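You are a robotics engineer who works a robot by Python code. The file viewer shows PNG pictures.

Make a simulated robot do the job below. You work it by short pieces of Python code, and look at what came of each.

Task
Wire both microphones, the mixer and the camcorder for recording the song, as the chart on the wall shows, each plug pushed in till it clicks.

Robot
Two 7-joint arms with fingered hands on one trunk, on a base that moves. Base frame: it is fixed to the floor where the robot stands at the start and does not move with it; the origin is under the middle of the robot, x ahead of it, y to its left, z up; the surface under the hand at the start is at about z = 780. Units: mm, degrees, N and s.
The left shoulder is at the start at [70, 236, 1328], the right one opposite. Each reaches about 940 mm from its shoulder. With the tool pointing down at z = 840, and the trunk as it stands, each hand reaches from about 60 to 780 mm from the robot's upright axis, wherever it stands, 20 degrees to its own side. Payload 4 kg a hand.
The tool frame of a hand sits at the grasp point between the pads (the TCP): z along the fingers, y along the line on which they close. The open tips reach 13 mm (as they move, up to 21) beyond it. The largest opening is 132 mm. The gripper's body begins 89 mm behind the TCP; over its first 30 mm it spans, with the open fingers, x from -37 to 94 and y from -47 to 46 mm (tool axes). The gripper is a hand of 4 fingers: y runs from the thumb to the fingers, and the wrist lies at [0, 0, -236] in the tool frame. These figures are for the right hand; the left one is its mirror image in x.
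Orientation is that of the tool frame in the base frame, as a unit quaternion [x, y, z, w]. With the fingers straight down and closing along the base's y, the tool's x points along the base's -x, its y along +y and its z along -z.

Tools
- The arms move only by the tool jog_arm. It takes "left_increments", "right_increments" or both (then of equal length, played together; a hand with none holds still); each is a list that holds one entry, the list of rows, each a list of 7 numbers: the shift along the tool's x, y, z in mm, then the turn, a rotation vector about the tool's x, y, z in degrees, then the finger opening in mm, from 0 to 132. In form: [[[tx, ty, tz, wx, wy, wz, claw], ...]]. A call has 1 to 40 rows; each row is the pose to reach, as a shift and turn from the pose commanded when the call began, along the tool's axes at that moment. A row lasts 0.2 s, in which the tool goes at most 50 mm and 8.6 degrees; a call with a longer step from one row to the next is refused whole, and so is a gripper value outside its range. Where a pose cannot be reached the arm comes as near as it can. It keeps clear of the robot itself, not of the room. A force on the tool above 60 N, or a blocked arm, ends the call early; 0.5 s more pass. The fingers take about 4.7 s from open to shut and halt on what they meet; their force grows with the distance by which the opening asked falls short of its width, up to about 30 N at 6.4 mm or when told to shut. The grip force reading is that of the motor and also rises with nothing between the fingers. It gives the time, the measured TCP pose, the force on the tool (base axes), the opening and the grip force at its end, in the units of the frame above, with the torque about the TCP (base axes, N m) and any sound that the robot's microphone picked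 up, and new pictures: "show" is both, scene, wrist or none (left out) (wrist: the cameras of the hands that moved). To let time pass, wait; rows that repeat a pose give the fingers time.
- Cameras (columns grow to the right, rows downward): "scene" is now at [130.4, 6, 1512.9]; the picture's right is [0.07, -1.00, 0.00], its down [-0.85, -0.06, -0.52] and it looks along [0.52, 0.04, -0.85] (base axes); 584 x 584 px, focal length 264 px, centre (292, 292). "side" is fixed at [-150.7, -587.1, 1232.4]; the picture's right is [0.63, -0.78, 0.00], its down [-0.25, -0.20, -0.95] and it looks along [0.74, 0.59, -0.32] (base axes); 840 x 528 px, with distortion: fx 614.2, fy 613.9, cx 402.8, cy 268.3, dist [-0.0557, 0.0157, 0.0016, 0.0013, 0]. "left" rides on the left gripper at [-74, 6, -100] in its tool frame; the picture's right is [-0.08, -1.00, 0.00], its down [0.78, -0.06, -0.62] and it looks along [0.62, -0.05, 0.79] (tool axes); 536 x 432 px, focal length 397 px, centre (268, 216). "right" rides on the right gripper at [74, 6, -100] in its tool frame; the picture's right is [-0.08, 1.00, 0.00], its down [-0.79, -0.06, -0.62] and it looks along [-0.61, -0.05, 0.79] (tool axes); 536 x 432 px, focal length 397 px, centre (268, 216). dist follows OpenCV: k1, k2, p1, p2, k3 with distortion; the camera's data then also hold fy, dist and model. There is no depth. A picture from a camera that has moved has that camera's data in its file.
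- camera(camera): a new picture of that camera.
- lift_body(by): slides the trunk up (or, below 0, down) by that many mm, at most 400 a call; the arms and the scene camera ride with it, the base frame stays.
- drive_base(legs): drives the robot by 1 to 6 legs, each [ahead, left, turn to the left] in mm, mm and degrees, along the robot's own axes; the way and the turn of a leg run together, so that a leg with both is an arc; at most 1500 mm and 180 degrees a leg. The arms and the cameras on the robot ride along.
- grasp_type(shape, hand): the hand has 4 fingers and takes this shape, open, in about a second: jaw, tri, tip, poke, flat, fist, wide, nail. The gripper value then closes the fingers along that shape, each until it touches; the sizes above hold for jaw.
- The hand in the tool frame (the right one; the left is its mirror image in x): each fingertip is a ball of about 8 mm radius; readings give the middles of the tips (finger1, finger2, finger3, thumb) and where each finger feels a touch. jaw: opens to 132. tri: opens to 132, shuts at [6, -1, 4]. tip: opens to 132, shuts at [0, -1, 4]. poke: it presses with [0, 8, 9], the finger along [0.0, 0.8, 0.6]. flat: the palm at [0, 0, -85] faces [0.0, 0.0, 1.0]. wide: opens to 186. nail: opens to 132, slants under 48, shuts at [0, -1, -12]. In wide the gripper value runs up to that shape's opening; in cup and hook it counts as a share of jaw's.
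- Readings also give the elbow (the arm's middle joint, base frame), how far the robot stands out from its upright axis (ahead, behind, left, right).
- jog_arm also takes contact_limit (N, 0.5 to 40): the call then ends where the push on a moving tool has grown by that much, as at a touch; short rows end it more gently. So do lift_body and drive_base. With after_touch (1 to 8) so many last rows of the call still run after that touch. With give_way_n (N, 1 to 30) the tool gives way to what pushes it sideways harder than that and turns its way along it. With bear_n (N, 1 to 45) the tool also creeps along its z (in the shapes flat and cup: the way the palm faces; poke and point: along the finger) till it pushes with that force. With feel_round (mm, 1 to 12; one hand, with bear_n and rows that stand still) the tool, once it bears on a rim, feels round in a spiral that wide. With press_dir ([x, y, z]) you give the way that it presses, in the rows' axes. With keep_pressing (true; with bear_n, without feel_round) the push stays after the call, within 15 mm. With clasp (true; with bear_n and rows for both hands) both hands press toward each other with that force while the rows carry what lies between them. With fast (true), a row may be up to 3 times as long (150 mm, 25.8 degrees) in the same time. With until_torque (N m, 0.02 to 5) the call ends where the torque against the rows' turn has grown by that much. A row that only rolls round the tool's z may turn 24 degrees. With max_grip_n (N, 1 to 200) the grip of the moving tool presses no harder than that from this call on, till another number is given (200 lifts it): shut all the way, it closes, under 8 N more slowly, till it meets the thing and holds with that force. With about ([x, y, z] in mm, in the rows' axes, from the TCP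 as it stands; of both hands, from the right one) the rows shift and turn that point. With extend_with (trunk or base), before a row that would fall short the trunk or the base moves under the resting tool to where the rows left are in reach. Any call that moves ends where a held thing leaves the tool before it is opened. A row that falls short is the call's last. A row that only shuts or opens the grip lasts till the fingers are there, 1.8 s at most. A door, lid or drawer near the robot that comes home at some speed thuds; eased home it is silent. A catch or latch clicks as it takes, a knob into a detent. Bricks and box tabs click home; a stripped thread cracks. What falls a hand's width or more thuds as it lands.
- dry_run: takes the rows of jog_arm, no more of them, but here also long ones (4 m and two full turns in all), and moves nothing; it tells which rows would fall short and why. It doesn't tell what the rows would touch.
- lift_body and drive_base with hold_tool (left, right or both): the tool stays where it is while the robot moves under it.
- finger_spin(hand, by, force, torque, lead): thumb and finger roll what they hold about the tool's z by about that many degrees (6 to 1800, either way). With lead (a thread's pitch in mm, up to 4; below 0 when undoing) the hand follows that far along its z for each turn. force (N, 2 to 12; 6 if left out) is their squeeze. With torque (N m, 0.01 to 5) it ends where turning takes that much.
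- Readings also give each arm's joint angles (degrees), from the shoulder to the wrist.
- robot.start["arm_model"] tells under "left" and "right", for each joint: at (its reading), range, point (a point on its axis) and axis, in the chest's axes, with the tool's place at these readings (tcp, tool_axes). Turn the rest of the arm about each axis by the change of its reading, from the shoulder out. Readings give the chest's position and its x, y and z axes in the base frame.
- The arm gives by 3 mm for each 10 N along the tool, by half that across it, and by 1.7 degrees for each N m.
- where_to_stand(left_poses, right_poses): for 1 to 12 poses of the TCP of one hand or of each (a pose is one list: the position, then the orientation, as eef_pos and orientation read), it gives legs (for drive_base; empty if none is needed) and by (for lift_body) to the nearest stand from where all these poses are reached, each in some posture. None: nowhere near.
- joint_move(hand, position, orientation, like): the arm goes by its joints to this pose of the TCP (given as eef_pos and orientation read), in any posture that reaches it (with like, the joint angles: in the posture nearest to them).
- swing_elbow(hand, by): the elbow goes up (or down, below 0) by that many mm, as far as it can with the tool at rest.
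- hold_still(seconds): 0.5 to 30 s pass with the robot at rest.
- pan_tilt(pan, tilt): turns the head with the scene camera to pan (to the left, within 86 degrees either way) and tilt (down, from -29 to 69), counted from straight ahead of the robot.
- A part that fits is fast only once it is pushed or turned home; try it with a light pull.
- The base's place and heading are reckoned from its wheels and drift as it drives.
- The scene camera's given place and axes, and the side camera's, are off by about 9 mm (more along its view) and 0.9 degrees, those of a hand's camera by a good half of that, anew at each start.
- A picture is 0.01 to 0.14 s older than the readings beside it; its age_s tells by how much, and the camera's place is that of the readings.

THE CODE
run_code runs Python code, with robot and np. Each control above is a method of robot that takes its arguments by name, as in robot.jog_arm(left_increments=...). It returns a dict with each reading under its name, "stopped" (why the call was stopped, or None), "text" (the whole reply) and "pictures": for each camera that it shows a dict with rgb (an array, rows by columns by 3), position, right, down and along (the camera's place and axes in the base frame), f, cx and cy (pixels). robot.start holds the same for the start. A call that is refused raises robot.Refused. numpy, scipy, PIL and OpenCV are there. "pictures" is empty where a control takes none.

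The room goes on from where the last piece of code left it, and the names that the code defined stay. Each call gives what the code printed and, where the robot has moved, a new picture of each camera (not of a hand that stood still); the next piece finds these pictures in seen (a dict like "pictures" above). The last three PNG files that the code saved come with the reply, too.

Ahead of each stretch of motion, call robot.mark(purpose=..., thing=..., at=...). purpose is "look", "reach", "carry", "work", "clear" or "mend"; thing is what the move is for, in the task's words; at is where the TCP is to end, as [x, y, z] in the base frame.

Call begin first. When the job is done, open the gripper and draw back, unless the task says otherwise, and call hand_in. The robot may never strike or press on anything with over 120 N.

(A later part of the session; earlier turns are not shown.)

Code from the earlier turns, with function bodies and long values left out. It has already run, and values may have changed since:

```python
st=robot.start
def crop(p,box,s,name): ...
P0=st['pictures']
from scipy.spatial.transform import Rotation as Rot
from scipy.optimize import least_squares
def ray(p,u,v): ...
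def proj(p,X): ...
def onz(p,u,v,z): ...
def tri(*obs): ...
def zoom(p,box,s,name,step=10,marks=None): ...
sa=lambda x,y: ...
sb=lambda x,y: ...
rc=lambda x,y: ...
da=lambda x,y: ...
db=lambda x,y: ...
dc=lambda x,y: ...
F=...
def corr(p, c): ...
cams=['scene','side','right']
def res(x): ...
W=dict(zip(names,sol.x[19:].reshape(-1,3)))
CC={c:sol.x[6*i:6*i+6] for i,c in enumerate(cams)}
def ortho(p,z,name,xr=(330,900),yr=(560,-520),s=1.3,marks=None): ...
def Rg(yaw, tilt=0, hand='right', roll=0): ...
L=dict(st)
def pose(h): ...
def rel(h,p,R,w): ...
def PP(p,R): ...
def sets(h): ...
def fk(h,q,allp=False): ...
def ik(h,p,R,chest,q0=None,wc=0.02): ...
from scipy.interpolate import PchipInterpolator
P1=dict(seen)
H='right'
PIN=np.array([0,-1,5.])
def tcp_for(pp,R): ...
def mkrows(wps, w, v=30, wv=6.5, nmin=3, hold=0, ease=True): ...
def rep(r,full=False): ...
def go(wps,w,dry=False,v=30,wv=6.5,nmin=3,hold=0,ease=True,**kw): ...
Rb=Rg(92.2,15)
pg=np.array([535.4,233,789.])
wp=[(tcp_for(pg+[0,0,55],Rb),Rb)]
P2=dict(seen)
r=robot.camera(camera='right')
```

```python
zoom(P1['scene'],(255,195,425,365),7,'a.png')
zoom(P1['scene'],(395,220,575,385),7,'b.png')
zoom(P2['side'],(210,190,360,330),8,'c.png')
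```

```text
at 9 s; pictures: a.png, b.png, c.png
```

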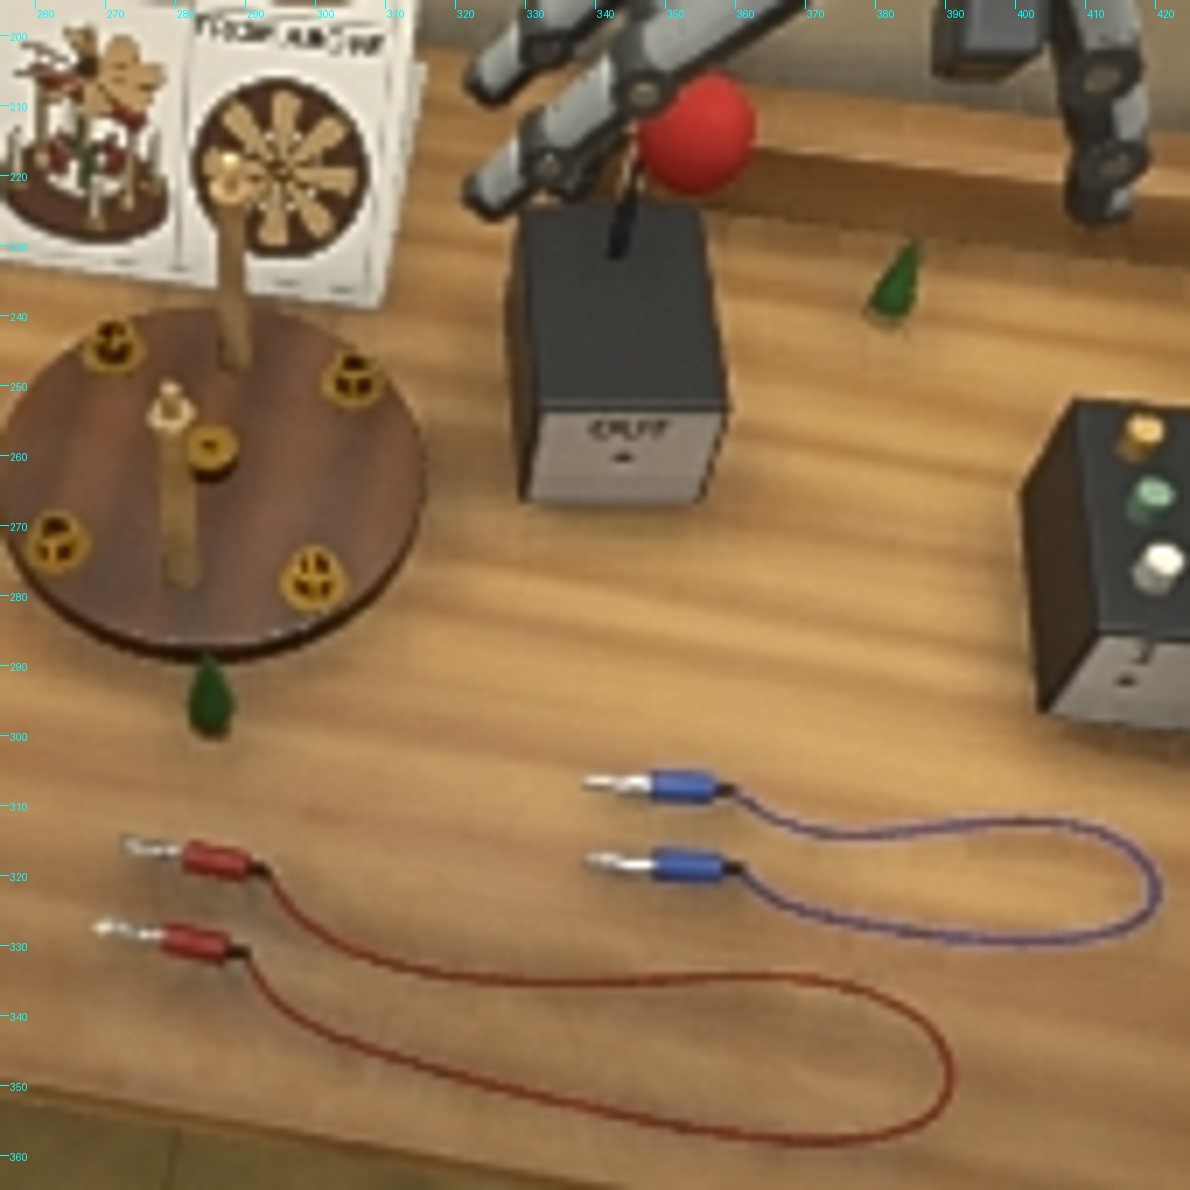

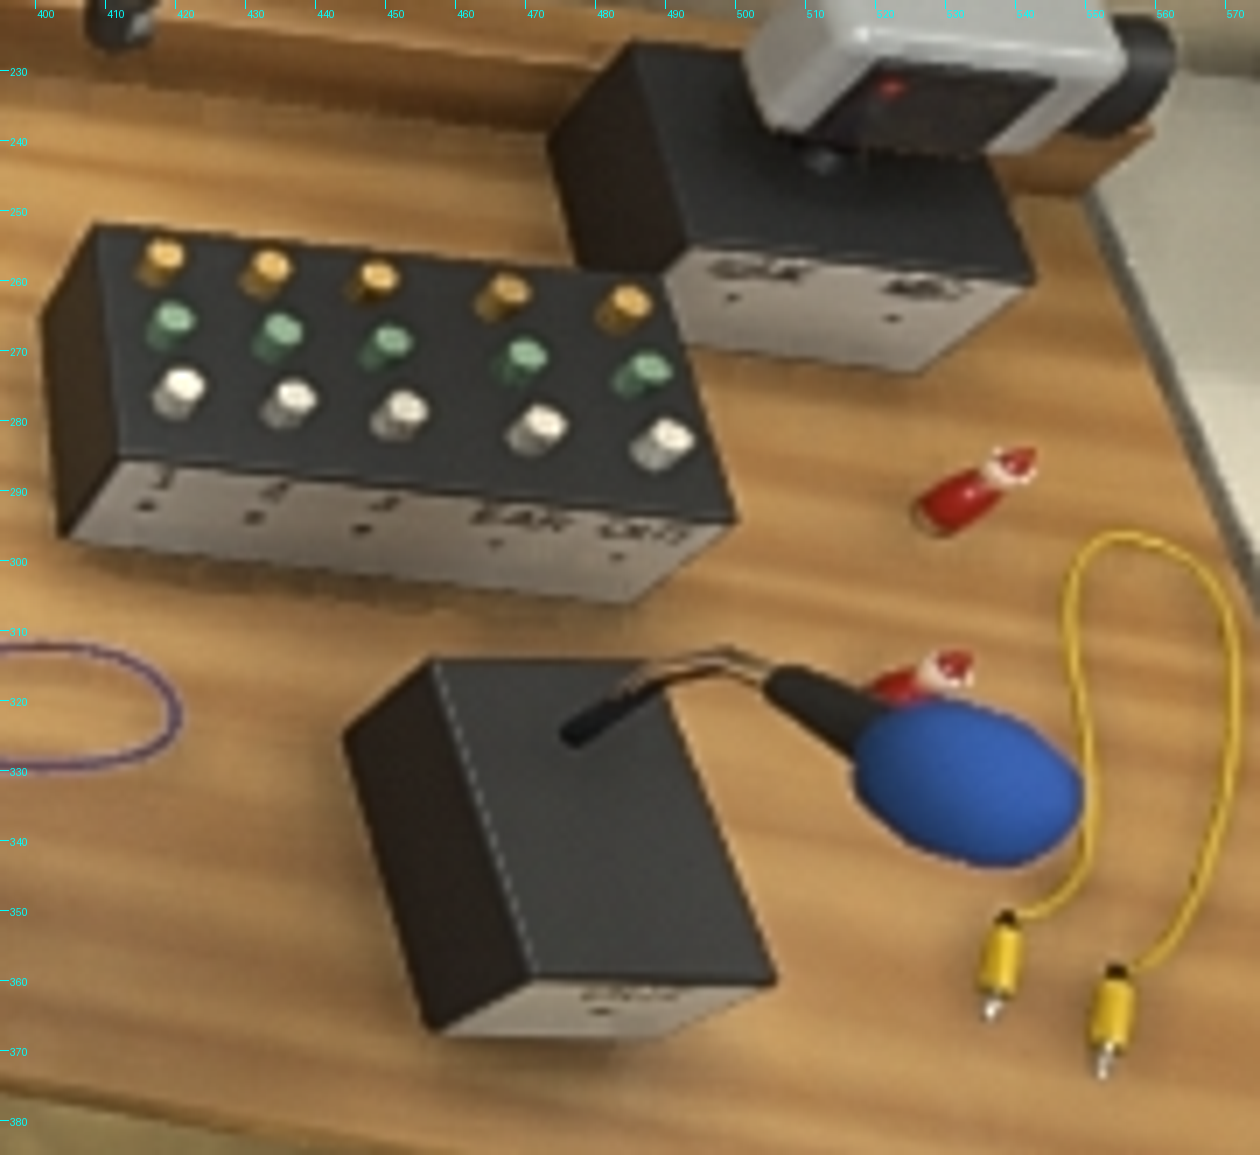

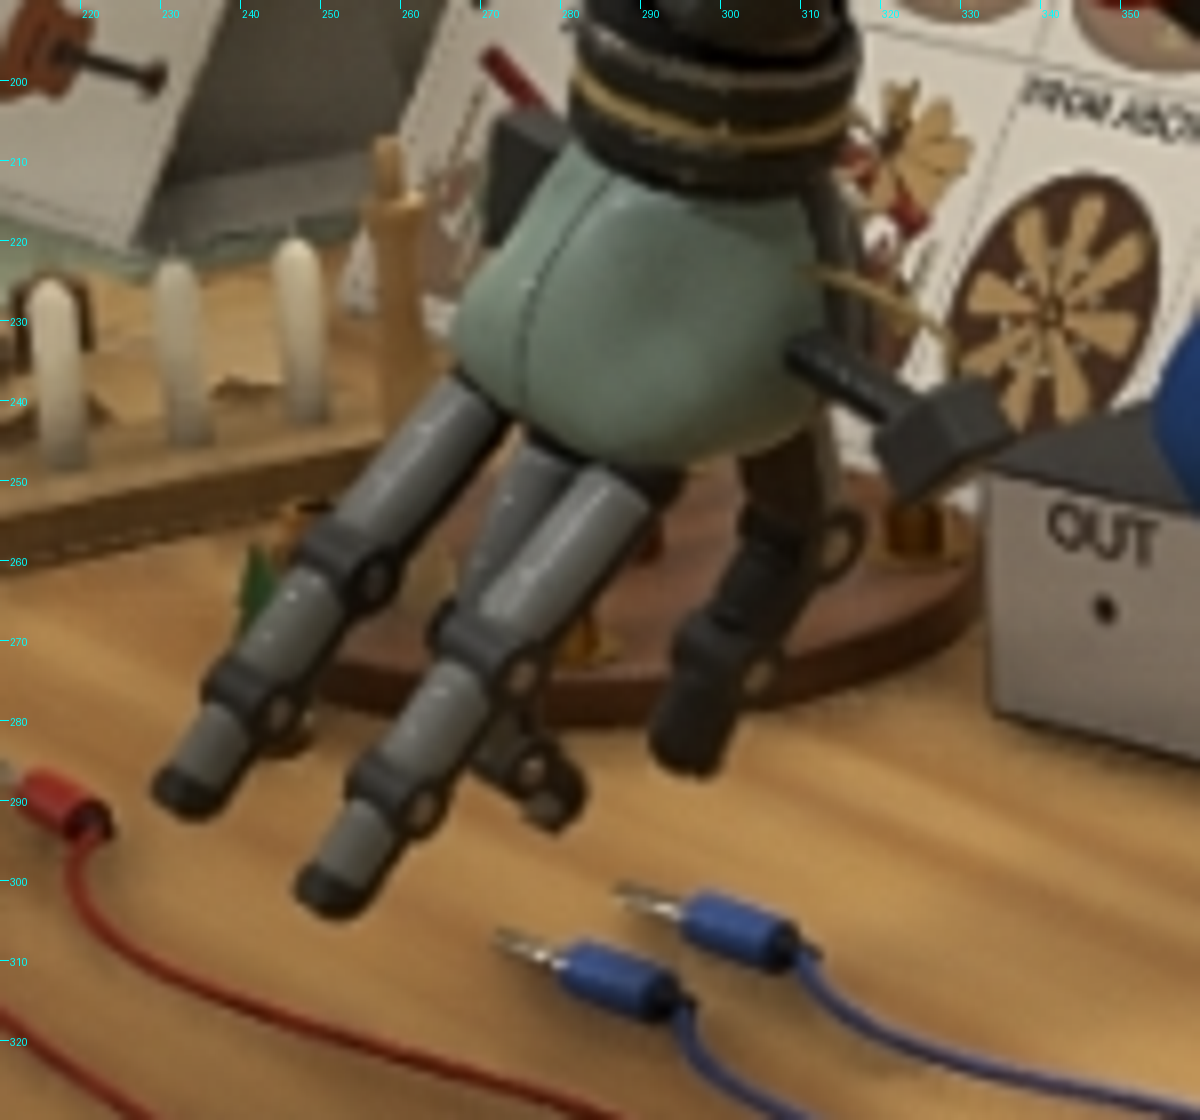

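```python
from scipy.ndimage import map_coordinates, gaussian_filter
from scipy.sparse import lil_matrix
def fitcirc(p,c,r,angs):
    g=p['rgb'].astype(float).mean(2); pts=[]
    for a in np.radians(angs):
        t=np.arange(r-7,r+7,0.1); u=c[0]+t*np.cos(a); v=c[1]+t*np.sin(a)
        s=map_coordinates(g,[v-.5,u-.5],order=1); m=(s[:15].mean()+s[-15:].mean())/2
        i=np.argmax(s>m); pts.append((u[i],v[i]))
    pts=np.array(pts); s=least_squares(lambda x:np.linalg.norm(pts-x[:2],axis=1)-x[2],[*c,r]); return s.x,np.abs(s.fun).max()
cf=fitcirc(P2['right'],(321.3,193.3),25,np.arange(125,250,6)); ct=fitcirc(P2['right'],(190.7,203),29,np.arange(-100,25,6)); print(cf,ct)
OBS=[] # (name, cam, stand, picture, u, v, sigma)
for n in F:
    for c,u,v in F[n]: OBS.append((n,c,0,P0[c],u,v,0.3 if n[0] in 'Mwgo' or 'OUT' in n or n in('cEAR','cMIC') else 0.7))
def add(pic,cam,stand,x0,y0,s,d,sg=0.4):
    for n,(x,y) in d.items(): OBS.append((n,cam,stand,pic,x0+x/s,y0+y/s,sg))
add(P1['scene'],'scene',1,255,195,7,{'redOUT':(623,457)},.3)
add(P1['scene'],'scene',1,255,195,7,{'rTL':(541,409),'rBL':(528,502),'rBR':(701,502),'redball':(696,133),'tree':(208,652),'bAt':(583,782),'bAb':(733,791),'bBt':(586,860),'bBb':(743,868),'rAt':(122,846),'rAb':(268,871),'rBt':(94,926),'rBb':(247,953)},.7)
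d={'M1':(147,506),'M2':(254,517),'M3':(362,529),'MEAR':(496,544),'MOUT':(617,557),'cEAR':(734,298),'cMIC':(892,318),'blueOUT':(601,1011)}
for nm,Ls in(('w',[(185,384),(296,396),(408,408),(545,423),(672,437)]),('g',[(175,318),(284,329),(393,340),(527,354),(650,367)]),('o',[(167,254),(272,265),(379,276),(511,290),(631,300)])):
    for i in range(5): d[nm+str(i)]=Ls[i]
add(P1['scene'],'scene',1,395,220,7,d,.3)
add(P1['scene'],'scene',1,395,220,7,{'yAt':(989,1021),'yAb':(1008,912),'yBt':(1102,1080),'yBb':(1117,965),'bTL':(531,979),'bBL':(437,1034),'mTL':(123,461),'mBL':(68,538),'S1':(972,655),'S2':(1036,452)},.7)
add(P1['right'],'right',1,0,30,4,{'M1':(233,117.5),'M2':(51,120),'w0':(189,314),'g0':(238,449),'g1':(57,450),'o0':(282,572),'o1':(110,572),'redOUT':(1123.5,455),'redball':(1156,957)},.3)
add(P2['right'],'right',1,100,40,4.5,{'bBt':(667,640),'bBb':(597,116),'bAb':(152,147)},1.0)
add(P2['right'],'right',1,160,280,6,{'tree':(162,601),'rAt':(666,298),'rBt':(917,303),'rAb':(723,103),'rBb':(1016,109)},1.0)
FT=[('right',1,P2['right'],cf[0][:2],pose(H)[0]+pose(H)[1].apply(L['right_fingertips'][1]),1.5),('right',1,P2['right'],ct[0][:2],pose(H)[0]+pose(H)[1].apply(L['right_fingertips'][3]),2.0)]
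for i,(x,y) in zip(range(4),[(333,882),(551,795),(190,785),(686,742)]):
    FT.append(('side',1,P2['side'],np.array([210+x/8,190+y/8]),pose(H)[0]+pose(H)[1].apply(L['right_fingertips'][i]),0.7))
p00=np.array(st['right_eef_pos']);R00=Rot.from_quat(st['right_orientation'])
for i,(x,y) in zip(range(4),[(92,857),(153,847),(213,838),(716,897)]):
    FT.append(('side',0,P0['side'],np.array([390+x/6,y/6]),p00+R00.apply(st['right_fingertips'][i]),1.0))
PIV=np.array([550,0,0.])
def w2s(X,T):
    c,s=np.cos(np.radians(T[2])),np.sin(np.radians(T[2])); return (np.asarray(X)-PIV)@np.array([[c,s,0],[-s,c,0],[0,0,1]])+PIV+[T[0],T[1],0]
def s2w(X,T):
    c,s=np.cos(np.radians(T[2])),np.sin(np.radians(T[2])); return (np.asarray(X)-PIV-[T[0],T[1],0])@np.array([[c,-s,0],[s,c,0],[0,0,1]])+PIV
ZT=(780,5)
def BA(ns):
    global W,CC,TS,zt,V
    names=sorted({o[0] for o in OBS}); ix={n:i for i,n in enumerate(names)}
    groups={}
    for o in OBS: groups.setdefault(id(o[3]),[]).append(o)
    G=[(g[0][1],g[0][2],g[0][3],np.array([ix[o[0]] for o in g]),np.array([o[4:6] for o in g]),np.array([o[6] for o in g])) for g in groups.values()]
    n0=19+3*ns
    ib=[ix[n] for n in('rBL','rBR','bBL','bBR','mBL','mBR','cBL','cBR')]; ip=[ix[n] for n in names if len(n)==3 and n[1] in 'AB' and n[2] in 'tb']
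    ih=[ix[n] for n in('M1','M2','M3','MEAR','MOUT','cEAR','cMIC','redOUT','blueOUT')]
    def res(x):
        cc={c:x[6*i:6*i+6] for i,c in enumerate(cams)}; T=[np.zeros(3)]+list(x[19:n0].reshape(-1,3)); X=x[n0:].reshape(-1,3); r=[]
        for c,s,p,I,uv,sg in G: r.append(((proj(corr(p,cc[c]),X[I] if c=='side' else w2s(X[I],T[s]))-uv)/sg[:,None]).ravel())
        for c,s,p,uv,Xs,sg in FT: r.append((proj(corr(p,cc[c]),s2w(Xs,T[s]) if c=='side' else Xs)-uv)/sg)
        r+= [X[ib,2]-x[18]-1,X[ip,2]-x[18]-7,(X[ih,2]-X[ih,2].mean())/0.2,[(x[18]-ZT[0])/ZT[1]]]
        for i,s in enumerate([1,1,0.55]): r+=[x[6*i:6*i+3]/np.array([5,5,8])/s,x[6*i+3:6*i+6]/0.55/s]
        return np.concatenate(r)
    x0=np.r_[np.concatenate([CC[c] for c in cams]),781,np.zeros(3*ns),np.array([W[n] for n in names]).ravel()]
    s=least_squares(res,x0,loss='soft_l1',f_scale=2,max_nfev=25)
    CC={c:s.x[6*i:6*i+6] for i,c in enumerate(cams)}; zt=s.x[18]; TS=[np.zeros(3)]+list(s.x[19:n0].reshape(-1,3)); W=dict(zip(names,s.x[n0:].reshape(-1,3)))
    V={n:w2s(W[n],TS[-1]) for n in W}
    print('cost',s.cost,len(s.fun),CC,TS,zt)
    for c,sn,p,uv,Xs,sg in FT: print(c,proj(corr(p,CC[c]),s2w(Xs,TS[sn]) if c=='side' else Xs)-uv,end=' ')
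    print()
BA(1)
for n in('blueOUT','redOUT','M1','M3','MOUT','cMIC','bBt','bBb','bAt','bAb','rAt','rAb','rBt','rBb','bTL','bTR','bBL','bBR'): print(n,V[n])
Rc=corr(P2['right'],CC['right'])
for nm,(x,y) in {'rearL':(537,225),'rearR':(685,212),'frontL':(578,462),'frontR':(711,447),'tip':(667,642),'boot':(597,116)}.items(): print(nm,onz(Rc,100+x/4.5,40+y/4.5,zt+7))
```

```text
(array([321.3 , 193.02,  24.82]), np.float64(0.2947261944987787)) (array([188.64, 204.48,  31.57]), np.float64(0.7136713780708455))
cost 55.17429852746639 480 {'scene': array([-2.57, -1.82,  6.16, -0.26, -0.39, -0.11]), 'side': array([ 1.6 , -1.6 ,  5.32,  0.13, -0.23,  0.19]), 'right': array([ 3.45, -0.23,  4.58,  0.24, -0.01, -0.23])} [array([0., 0., 0.]), array([5.4 , 4.23, 0.35])] 782.1042616997997
right [-2.5  -1.09] right [2.63 1.28] side [0.37 0.22] side [0.3  0.05] side [0.14 0.69] side [-0.46 -0.51] side [ 0.07 -0.64] side [-0.15  0.04] side [-0.32 -0.38] side [-1.2  -0.77] 
blueOUT [419.05 -69.98 822.62]
redOUT [734.91 276.36 822.55]
M1 [628.92  61.96 822.51]
M3 [623.83 -27.84 822.58]
MOUT [ 618.14 -132.53  822.57]
cMIC [ 758.29 -295.11  822.55]
bBt [540.49 289.76 788.73]
bBb [541.86 222.93 788.86]
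bAt [577.91 291.28 789.12]
bAb [580.34 224.2  788.77]
rAt [533.6  490.76 788.9 ]
rAb [524.99 424.8  788.7 ]
rBt [494.96 496.92 788.75]
rBb [486.18 429.66 788.71]
bTL [418.41 -28.04 853.52]
bTR [ 422.05 -112.16  854.28]
bBL [417.69 -28.56 784.94]
bBR [ 423.53 -110.05  784.08]
rearL [548.26 233.3  789.1 ]
rearR [534.92 232.59 789.1 ]
frontL [547.74 261.59 789.1 ]
frontR [534.05 260.29 789.1 ]
tip [540.63 289.4  789.1 ]
boot [541.79 222.81 789.1 ]
at 9 s; pictures: none, as the robot has not moved
```

```python
def toolcam():
    # corrected hand camera in the tool frame
    p=P0['right']; q=dict(p); Ri=R00.inv()
    q['position']=Ri.apply(p['position']-p00)
    for k in('right','down','along'): q[k]=Ri.apply(p[k])
    return q
TC0=toolcam()
def pose_from_cam(p):
    M=np.array([p['right'],p['down'],p['along']]).T; M0=np.array([TC0['right'],TC0['down'],TC0['along']]).T
    R=Rot.from_matrix(M@M0.T); return np.array(p['position'])-R.apply(TC0['position']),R
TC=corr(TC0,CC['right']); print(TC0['position'],TC['position'],onz(TC,258.3,198.5,4.5))
print(pose_from_cam(P2['right'])[0],pose(H)[0],(pose_from_cam(P2['right'])[1]*pose(H)[1].inv()).as_rotvec(degrees=True))
PIN=np.array([0,0,5.])
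Rb=Rg(91.1,15); pg=np.array([541.3,243,790.5])
r=go([(tcp_for(pg+[0,0,16],Rb),Rb)],21,v=15)
```

```text
[ 73.8   5.7 -99.9] [ 70.9    8.94 -96.16] [0.08 0.47 4.5 ]
[533.43 230.78 852.45] [532.5 232.  851.4] [ 0.13 -0.04 -0.06]
clock: 9.9
right_eef_pos: [541.2, 243.4, 810.8]
right_orientation: [0.707, -0.694, -0.093, -0.096]
right_wrist_force: [-0.2, 0.1, -0.6]
right_torque: [0.0, 0.01, -0.03]
right_gripper_width: 19.5
right_grasp_force: 0.1
right_fingertips: [[22.5, 103.3, -11.5], [1.1, 17.9, 5.1], [-22.7, 103.4, -12.3], [0.0, -19.9, 4.4]]
right_joint angles: [86.7, 35.8, -126.4, 97.0, -38.8, 0.5, -31.6]
right joints allow a turn about the tool's z of: [220.0, -150.0]
err [-0.12  1.69 -0.53] [ 0.37 -0.38 -0.09]
at 10 s; pictures: scene, right, side
```

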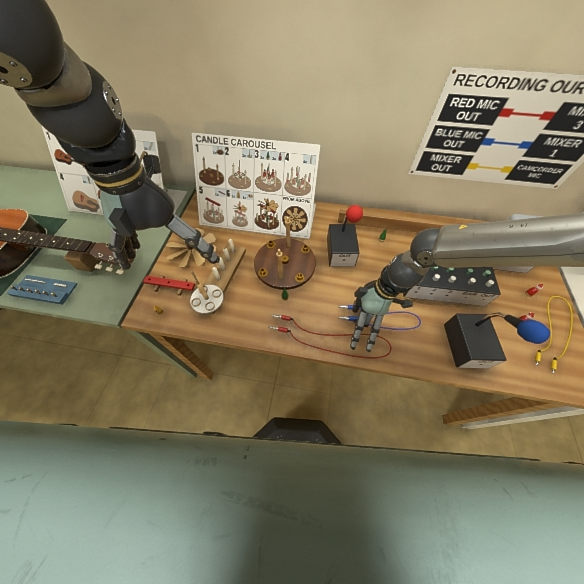

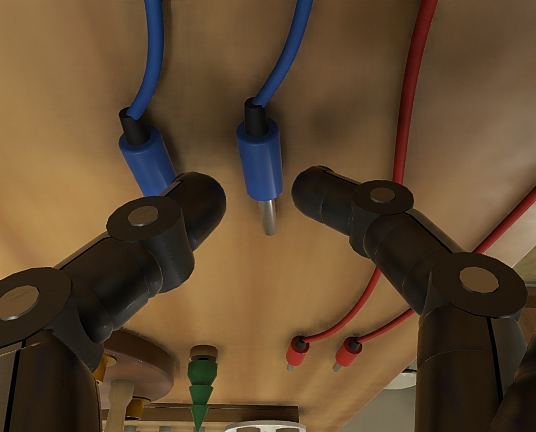

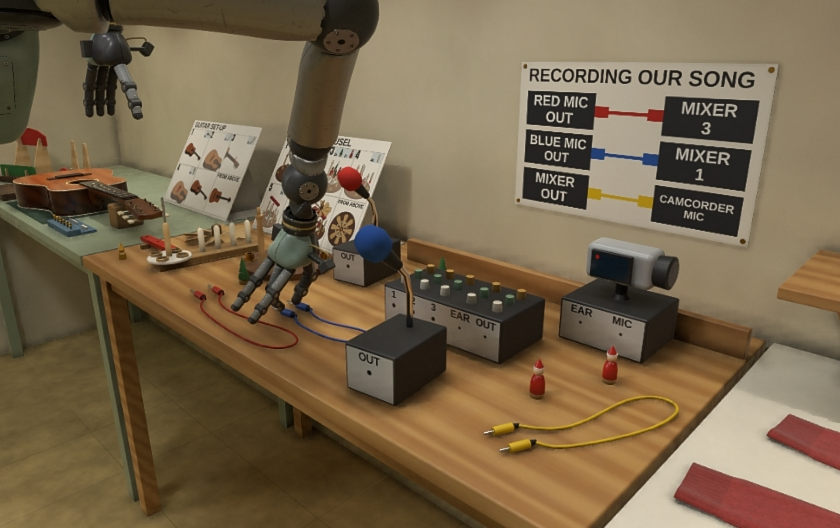

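```python
P3=dict(seen)
def sync(p=None):
    p=p or seen['right']
    t,R=pose_from_cam(p); print('settled',t,'vs',L['right_eef_pos'],(R*pose(H)[1].inv()).as_rotvec(degrees=True))
    L['right_eef_pos']=t; L['right_orientation']=R.as_quat()
sync()
def axis(yaw,pit): 
    y,p=np.radians([yaw,pit]); return np.array([np.cos(y)*np.cos(p),np.sin(y)*np.cos(p),np.sin(p)])
def plugpts(cam,c,a,dm):
    # c: centre of the sleeve's rear face, a: axis; dm: sleeve radius, sleeve length, pin radius, pin length
    rb,lb,rp,lp=dm; o=np.array(cam['position']); w=o-c; w=w-a*(w@a); D=np.linalg.norm(w); e1=w/D; e2=np.cross(a,e1)
    X=[];N=[];K=[]
    for r_,ts,k in((rb,np.linspace(2,lb-2,12),0),(rp,np.linspace(lb+9,lb+lp-rp-1,8),1)):
        ph=np.arccos(r_/D)
        for sg in(1,-1):
            n=e1*np.cos(ph)+sg*e2*np.sin(ph)
            for t in ts: X.append(c+a*t+n*r_);N.append(n);K.append(k)
    for ph in np.radians(np.linspace(-65,65,11)):
        n=e1*np.cos(ph)+e2*np.sin(ph); X.append(c+a*lb+n*rb);N.append(n);K.append(2)
    for ph in np.radians([105,115,125,135,-105,-115,-125,-135]):
        n=e1*np.cos(ph)+e2*np.sin(ph); X.append(c+n*rb);N.append(n);K.append(3)
    ct=c+a*(lb+lp-rp); v=ct-o; v/=np.linalg.norm(v); f=a-v*(a@v); f/=np.linalg.norm(f); g=np.cross(v,f)
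    for ph in np.radians(np.linspace(-60,60,9)):
        n=f*np.cos(ph)+g*np.sin(ph); X.append(ct+n*rp);N.append(n);K.append(4)
    X=np.array(X);N=np.array(N); uv=proj(cam,X); n=proj(cam,X+0.1*N)-uv; n/=np.linalg.norm(n,axis=1)[:,None]
    return uv,n,np.array(K)
def edges(rgb,uv,n,rng):
    t=np.arange(-rng-1,rng+1.01,0.1); P=uv[:,None,:]+t[None,:,None]*n[:,None,:]
    im=gaussian_filter(rgb.astype(float),(0.6,0.6,0))
    s=np.stack([map_coordinates(im[...,k],[P[...,1]-.5,P[...,0]-.5],order=3) for k in range(3)],-1)
    g=s[:,20:]-s[:,:-20]; ch=g-g.mean(-1,keepdims=True)
    m=np.linalg.norm(ch,axis=-1)*2+0.35*np.abs(g.mean(-1)); tt=t[10:-10]; i=np.argmax(m*np.exp(-(tt/rng)**2*0.3),1)
    return uv+tt[i][:,None]*n,m[np.arange(len(i)),i]
def fitplug(camsl,c,yaw,pit,dm,freedm=False,prior=None,rngs=(6,4,2.5,2),show='a.png'):
    x=np.r_[c,yaw,pit,dm].astype(float); dm0=np.array(dm,float)
    for rng in rngs:
        E=[]
        for cam in camsl:
            uv,n,K=plugpts(cam,x[:3],axis(*x[3:5]),x[5:]); e,m=edges(cam['rgb'],uv,n,rng); E.append((e,n,np.clip(m/25,0,1)))
        def f(x):
            r=[((plugpts(cam,x[:3],axis(*x[3:5]),x[5:])[0]-e)*n).sum(1)*w/0.4 for cam,(e,n,w) in zip(camsl,E)]
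            r.append((x[5:]-dm0)*(0.1 if freedm else 300))
            if prior: r.append(np.repeat(np.atleast_1d(prior(x)),9)/3)
            return np.concatenate(r)
        s=least_squares(f,x,loss='cauchy',f_scale=1.5); x=s.x
    if show:
        cam=camsl[0]; uv=plugpts(cam,x[:3],axis(*x[3:5]),x[5:])[0]; m=uv.mean(0).astype(int)
        zoom(cam,(m[0]-110,m[1]-90,m[0]+110,m[1]+130),5,show,marks=uv)
    print('fit',x,'median res px',np.median(np.abs(s.fun))*0.4)
    return x
def RC(p=None): return corr(p or seen['right'],CC['right'])
x=fitplug([RC(),RC(P2['right'])],[541.6,233,789],91.1,0,[6.75,28,3.1,29.5],True,prior=lambda x:[(x[2]-zt-x[5])/0.3,x[4]/0.3])
```

```text
settled [541.05 243.8  812.52] vs [541.2, 243.4, 810.8] [-0.02  0.02  0.  ]
fit [541.45 232.55 789.57  91.63   0.43   6.79  27.35   1.98  30.28] median res px 0.365474514184177
at 10 s; pictures: a.png
```

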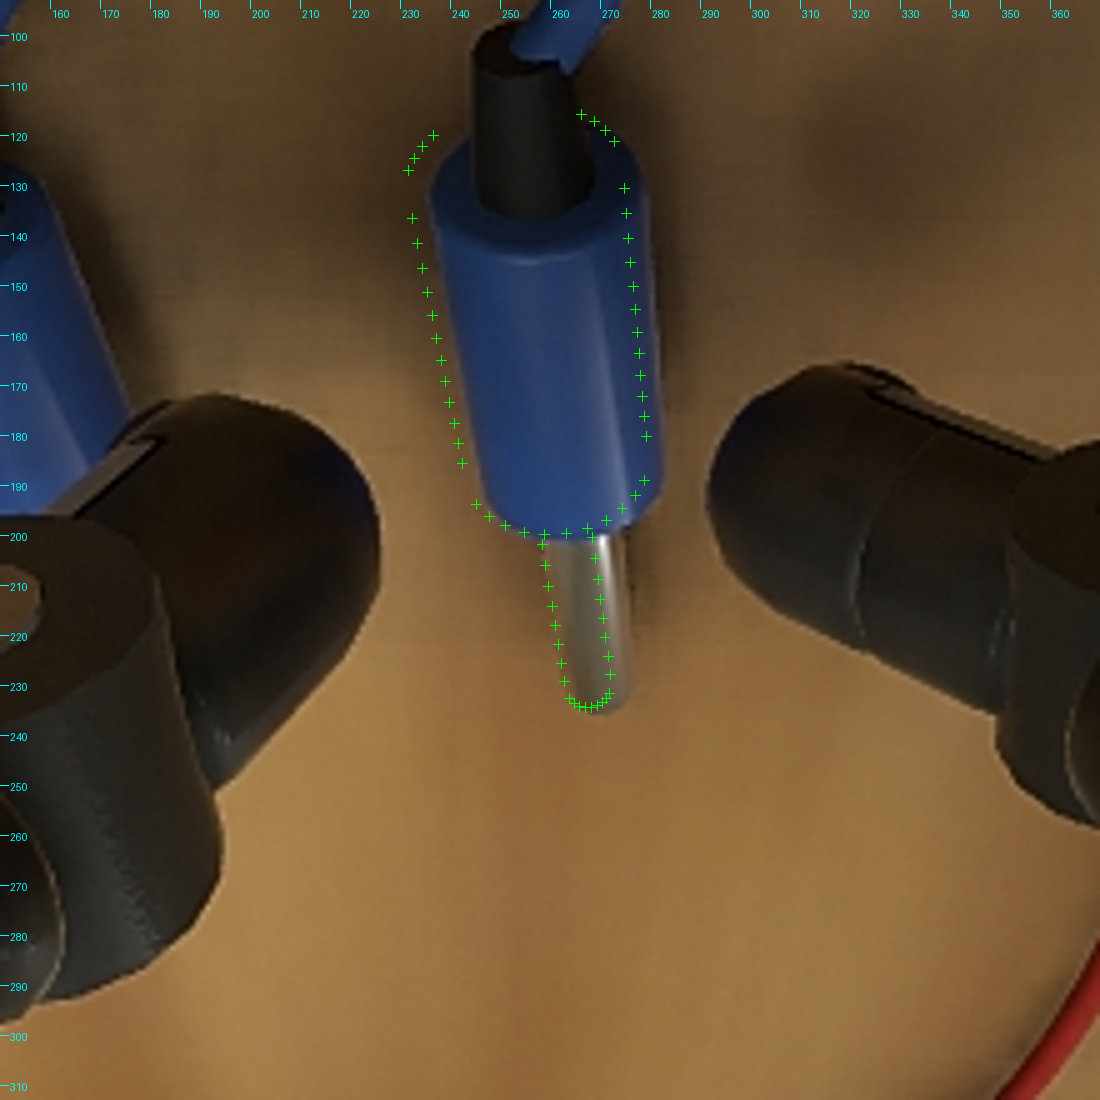

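```python
x2=fitplug([RC(P2['right'])],[541.6,233,789],91.1,0,[6.75,28,3.1,29.5],True,prior=lambda x:[(x[2]-zt-x[5])/0.1,x[4]/0.1],show='b.png')
x=fitplug([RC()],[540.2,233,789],91.1,0,[6.75,28,3.1,29.5],True,prior=lambda x:[(x[2]-zt-x[5])/0.1,x[4]/0.1],rngs=(3,2,2))
for i in range(3):
    q=robot.camera(camera='right')['pictures']['right']; print(q['position'],np.abs(q['rgb'].astype(float)-seen['right']['rgb']).mean())
```

```text
fit [541.56 233.09 788.9   91.18   0.     6.8   27.46   2.12  30.57] median res px 0.09461313194384434
fit [540.13 234.41 788.97  91.24  -0.     6.86  27.21   2.27  31.04] median res px 0.07043705169237272
[536.6 146.1 889.3] 3.266259846600332
[536.6 146.1 889.3] 1.478585083840059
[536.6 146.1 889.3] 4.671935461580984
at 10 s; pictures: b.png, a.png
```

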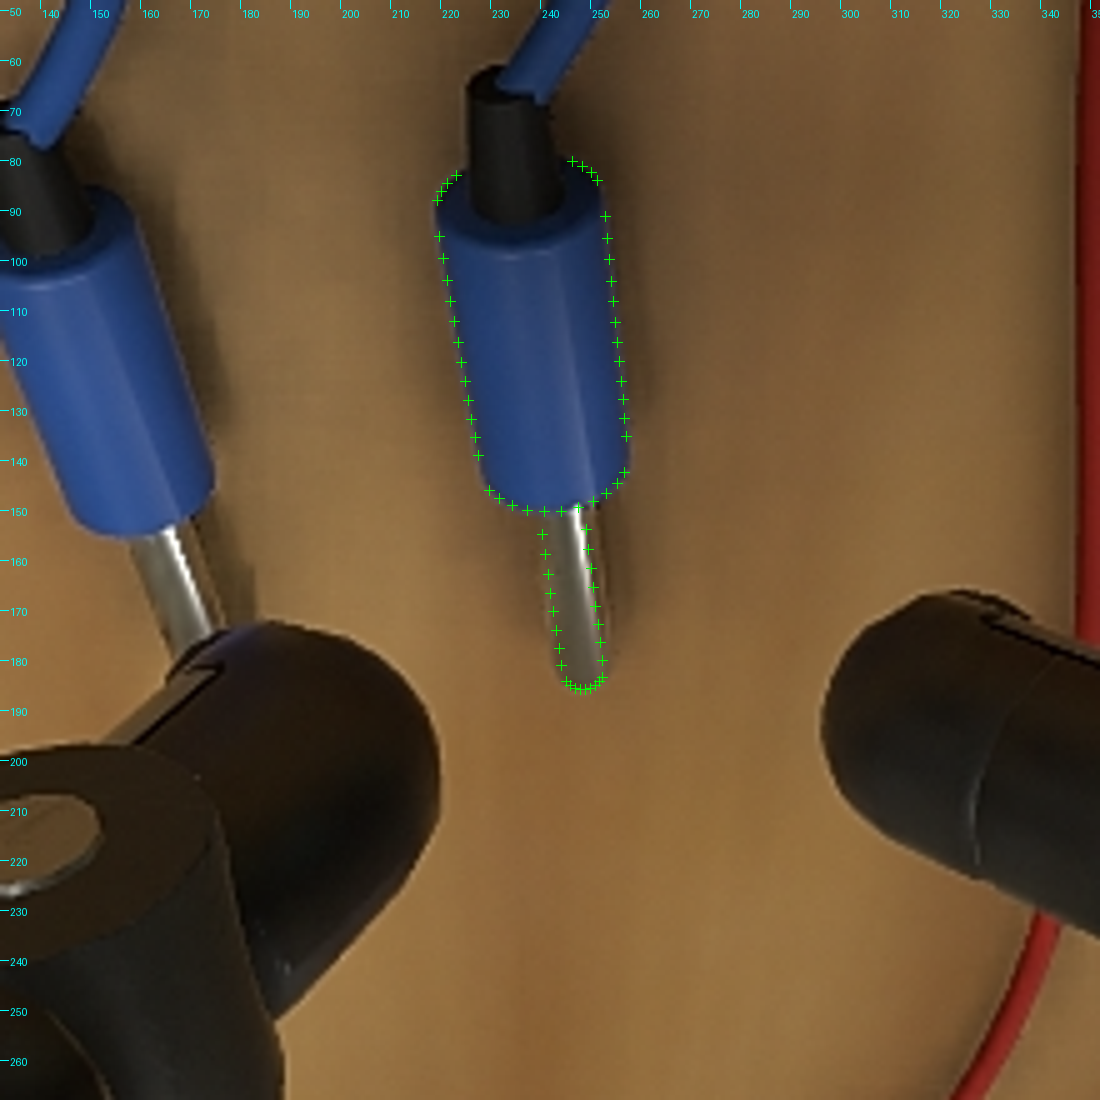

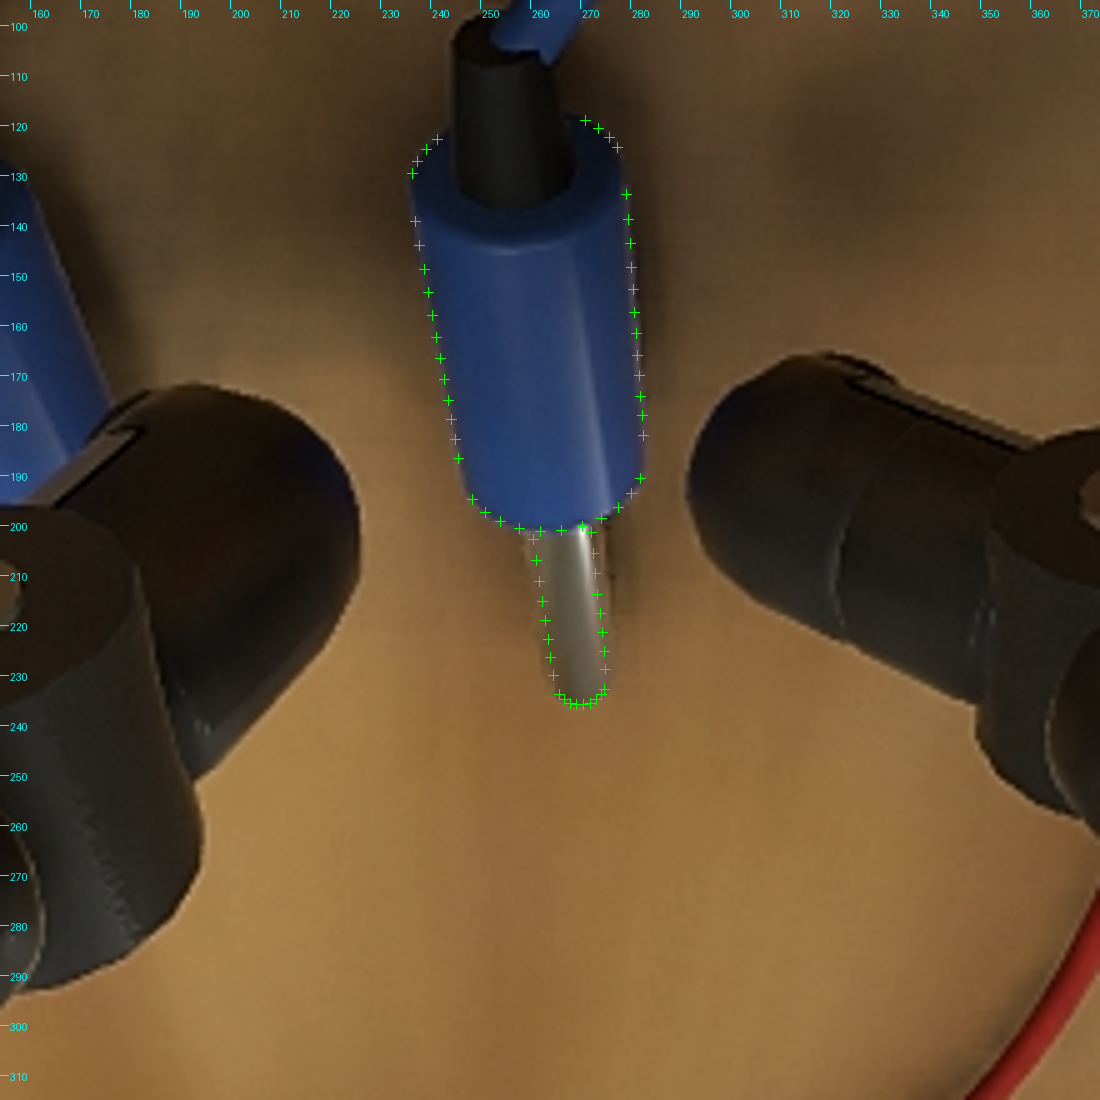

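```python
PIN=np.array([0,0.4,5.])
Rb=Rg(91.2,15); pg=x[:3]+axis(x[3],0)*11; pg[2]=zt+8.5
r=go([(tcp_for(pg+[0,0,6],Rb),Rb),(tcp_for(pg+[0,0,-4],Rb),Rb)],21,v=2.5,ease=False,contact_limit=2.5)
```

```text
clock: 12.1
right_eef_pos: [541.3, 242.2, 795.4]
right_orientation: [0.706, -0.696, -0.091, -0.089]
right_wrist_force: [0.0, 0.3, -0.2]
right_torque: [0.01, 0.02, 0.02]
right_gripper_width: 19.4
right_grasp_force: 0.0
right_fingertips: [[22.7, 101.7, -12.3], [1.1, 17.9, 5.1], [-23.1, 101.8, -12.0], [0.0, -19.9, 4.4]]
right_touch: [-, -, -, [5.1, -22.6, 15.1]]
right_joint angles: [85.3, 34.7, -126.6, 95.0, -38.5, 0.6, -32.0]
right joints allow a turn about the tool's z of: [220.0, -150.0]
stopped in row 8 (right hand): the force on the tool changed by as much as was asked; the commanded pose now lies on the row's line, as far along as the tool got
err [ 0.98 -1.92  3.97] [-0.37  0.05 -0.38]
at 12 s; pictures: scene, right, side
```

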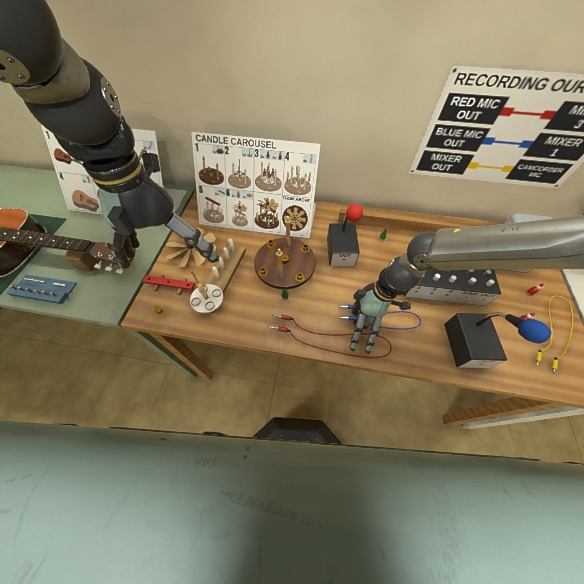

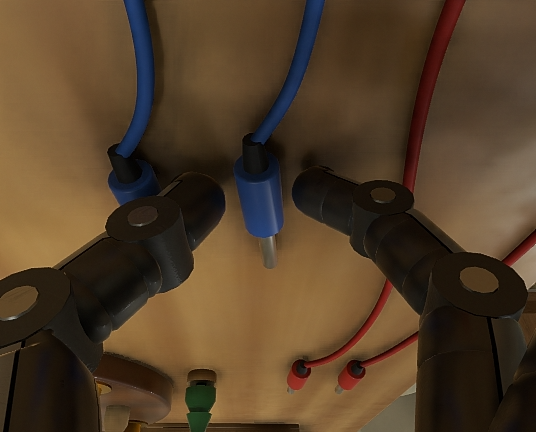

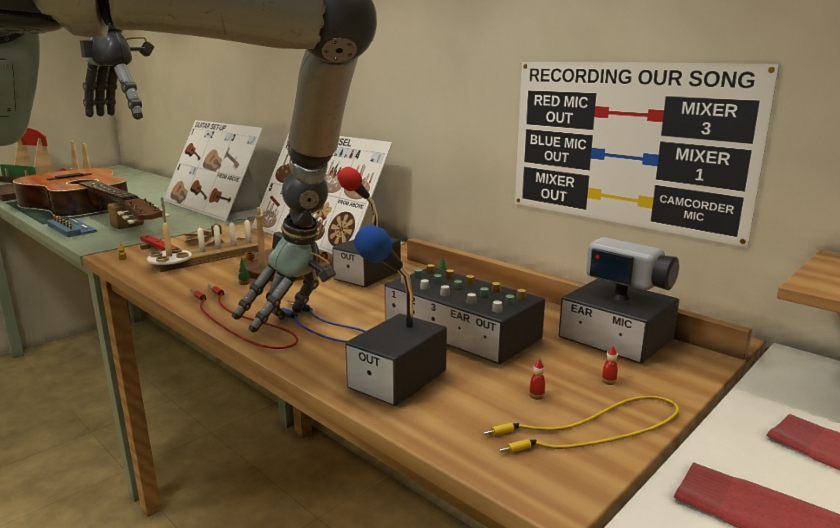

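```python
P4=dict(seen); sync()
DB=[7,28,3.1,30]
x=fitplug([RC()],[540.8,234,787.5],91.1,0,DB,False,prior=lambda x:[x[4]/0.1],rngs=(6,4,2,2))
p,R=pose(H); print(R.inv().apply(x[:3]-p), R.inv().apply(x[:3]+11*axis(*x[3:5])-p), p+R.apply([5.1,-22.6,15.1]))
for PP_ in (P2,P3): fitplug([RC(PP_['right'])],[540.8,235,787.5],91.1,0,DB,False,prior=lambda x:[x[4]/0.1],show=None)
zoom(seen['side'],(220,260,330,340),10,'b.png')
```

```text
settled [542.15 242.09 794.96] vs [541.3, 242.2, 795.4] [0.05 0.07 0.05]
fit [541.59 235.19 784.75  91.34   0.14   7.    28.     3.1   30.  ] median res px 0.1844114319282081
[9.26 0.63 8.13] [-1.39  0.72 10.9 ] [564.72 241.33 779.01]
fit [541.88 235.18 786.04  91.49   0.09   7.    28.     3.1   30.  ] median res px 0.11880885749927433
fit [540.31 235.97 787.05  91.49   0.11   7.    28.     3.1   30.  ] median res px 0.14458783593714583
at 12 s; pictures: a.png, b.png
```

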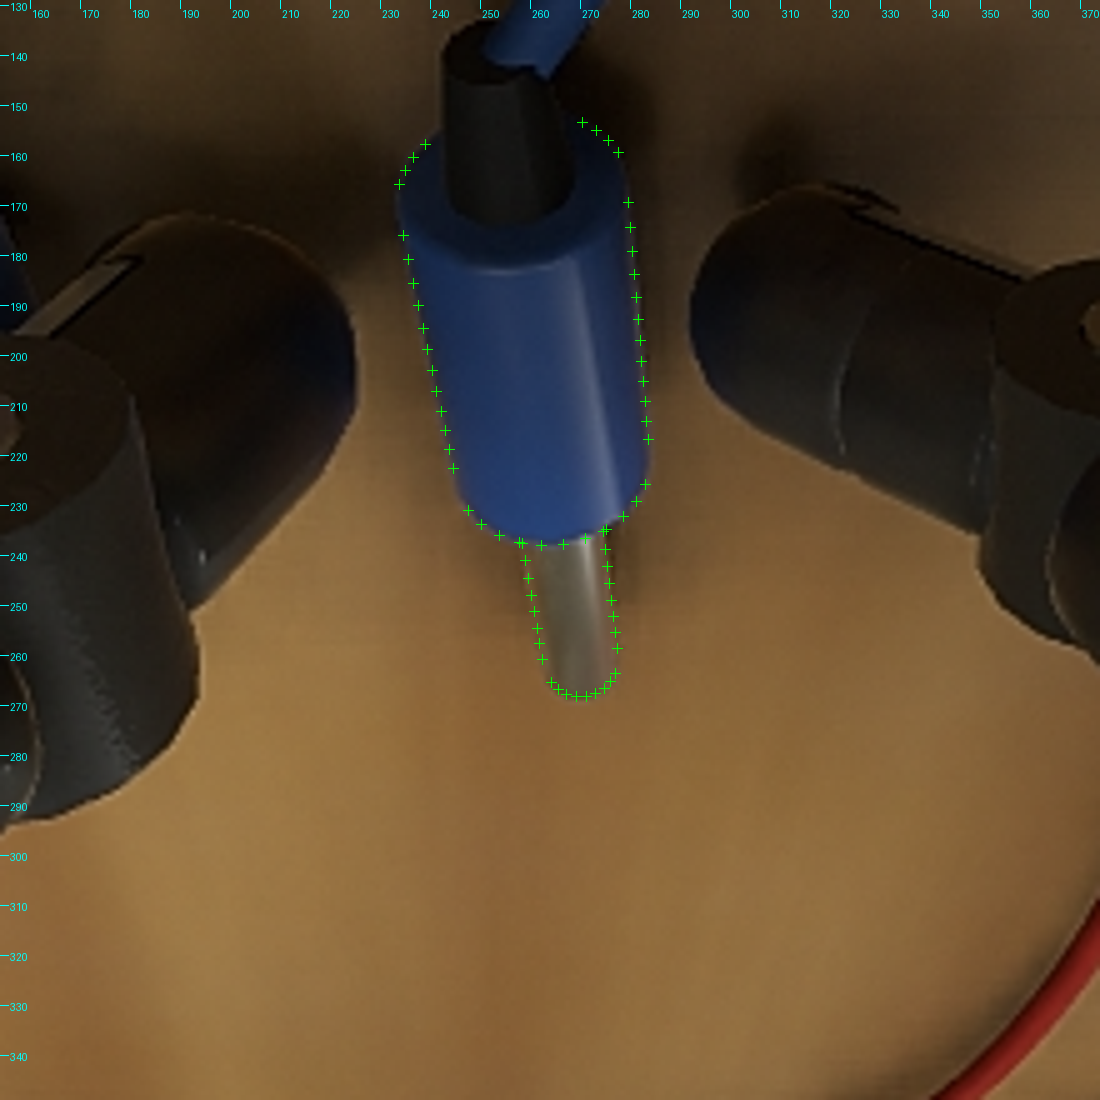

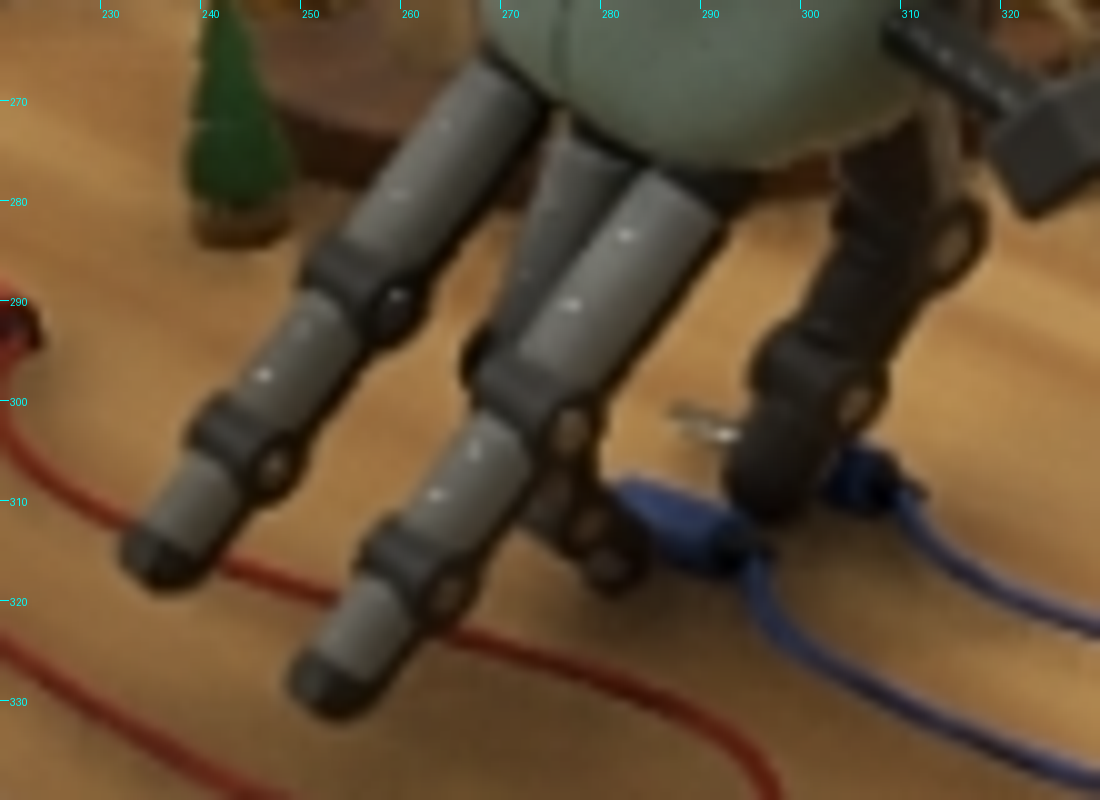

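```python
r=robot.jog_arm(right_increments=[[[0,0,0,0,0,0,21]]*2+[[0,0,0,0,0,0,0]]*2],bear_n=4,max_grip_n=15); rep(r)
```

```text
clock: 13.9
right_eef_pos: [541.2, 244.5, 795.4]
right_orientation: [0.707, -0.696, -0.091, -0.09]
right_wrist_force: [1.7, 0.2, 3.4]
right_mean force: [0.88, -0.14, 3.55]
right_torque: [-0.01, -0.06, 0.0]
right_gripper_width: 9.6
right_grasp_force: 14.5
right_fingertips: [[22.8, 91.9, -3.9], [0.5, 9.3, 4.3], [-23.7, 92.0, -3.8], [-0.4, -13.9, 3.2]]
right_touch: [-, [0.5, 4.5, 5.9], -, [0.3, -9.9, 6.5]]
right_joint angles: [85.1, 34.6, -126.6, 94.9, -38.4, 0.5, -32.1]
right joints allow a turn about the tool's z of: [220.0, -150.0]
at 14 s; pictures: scene, right, side
```

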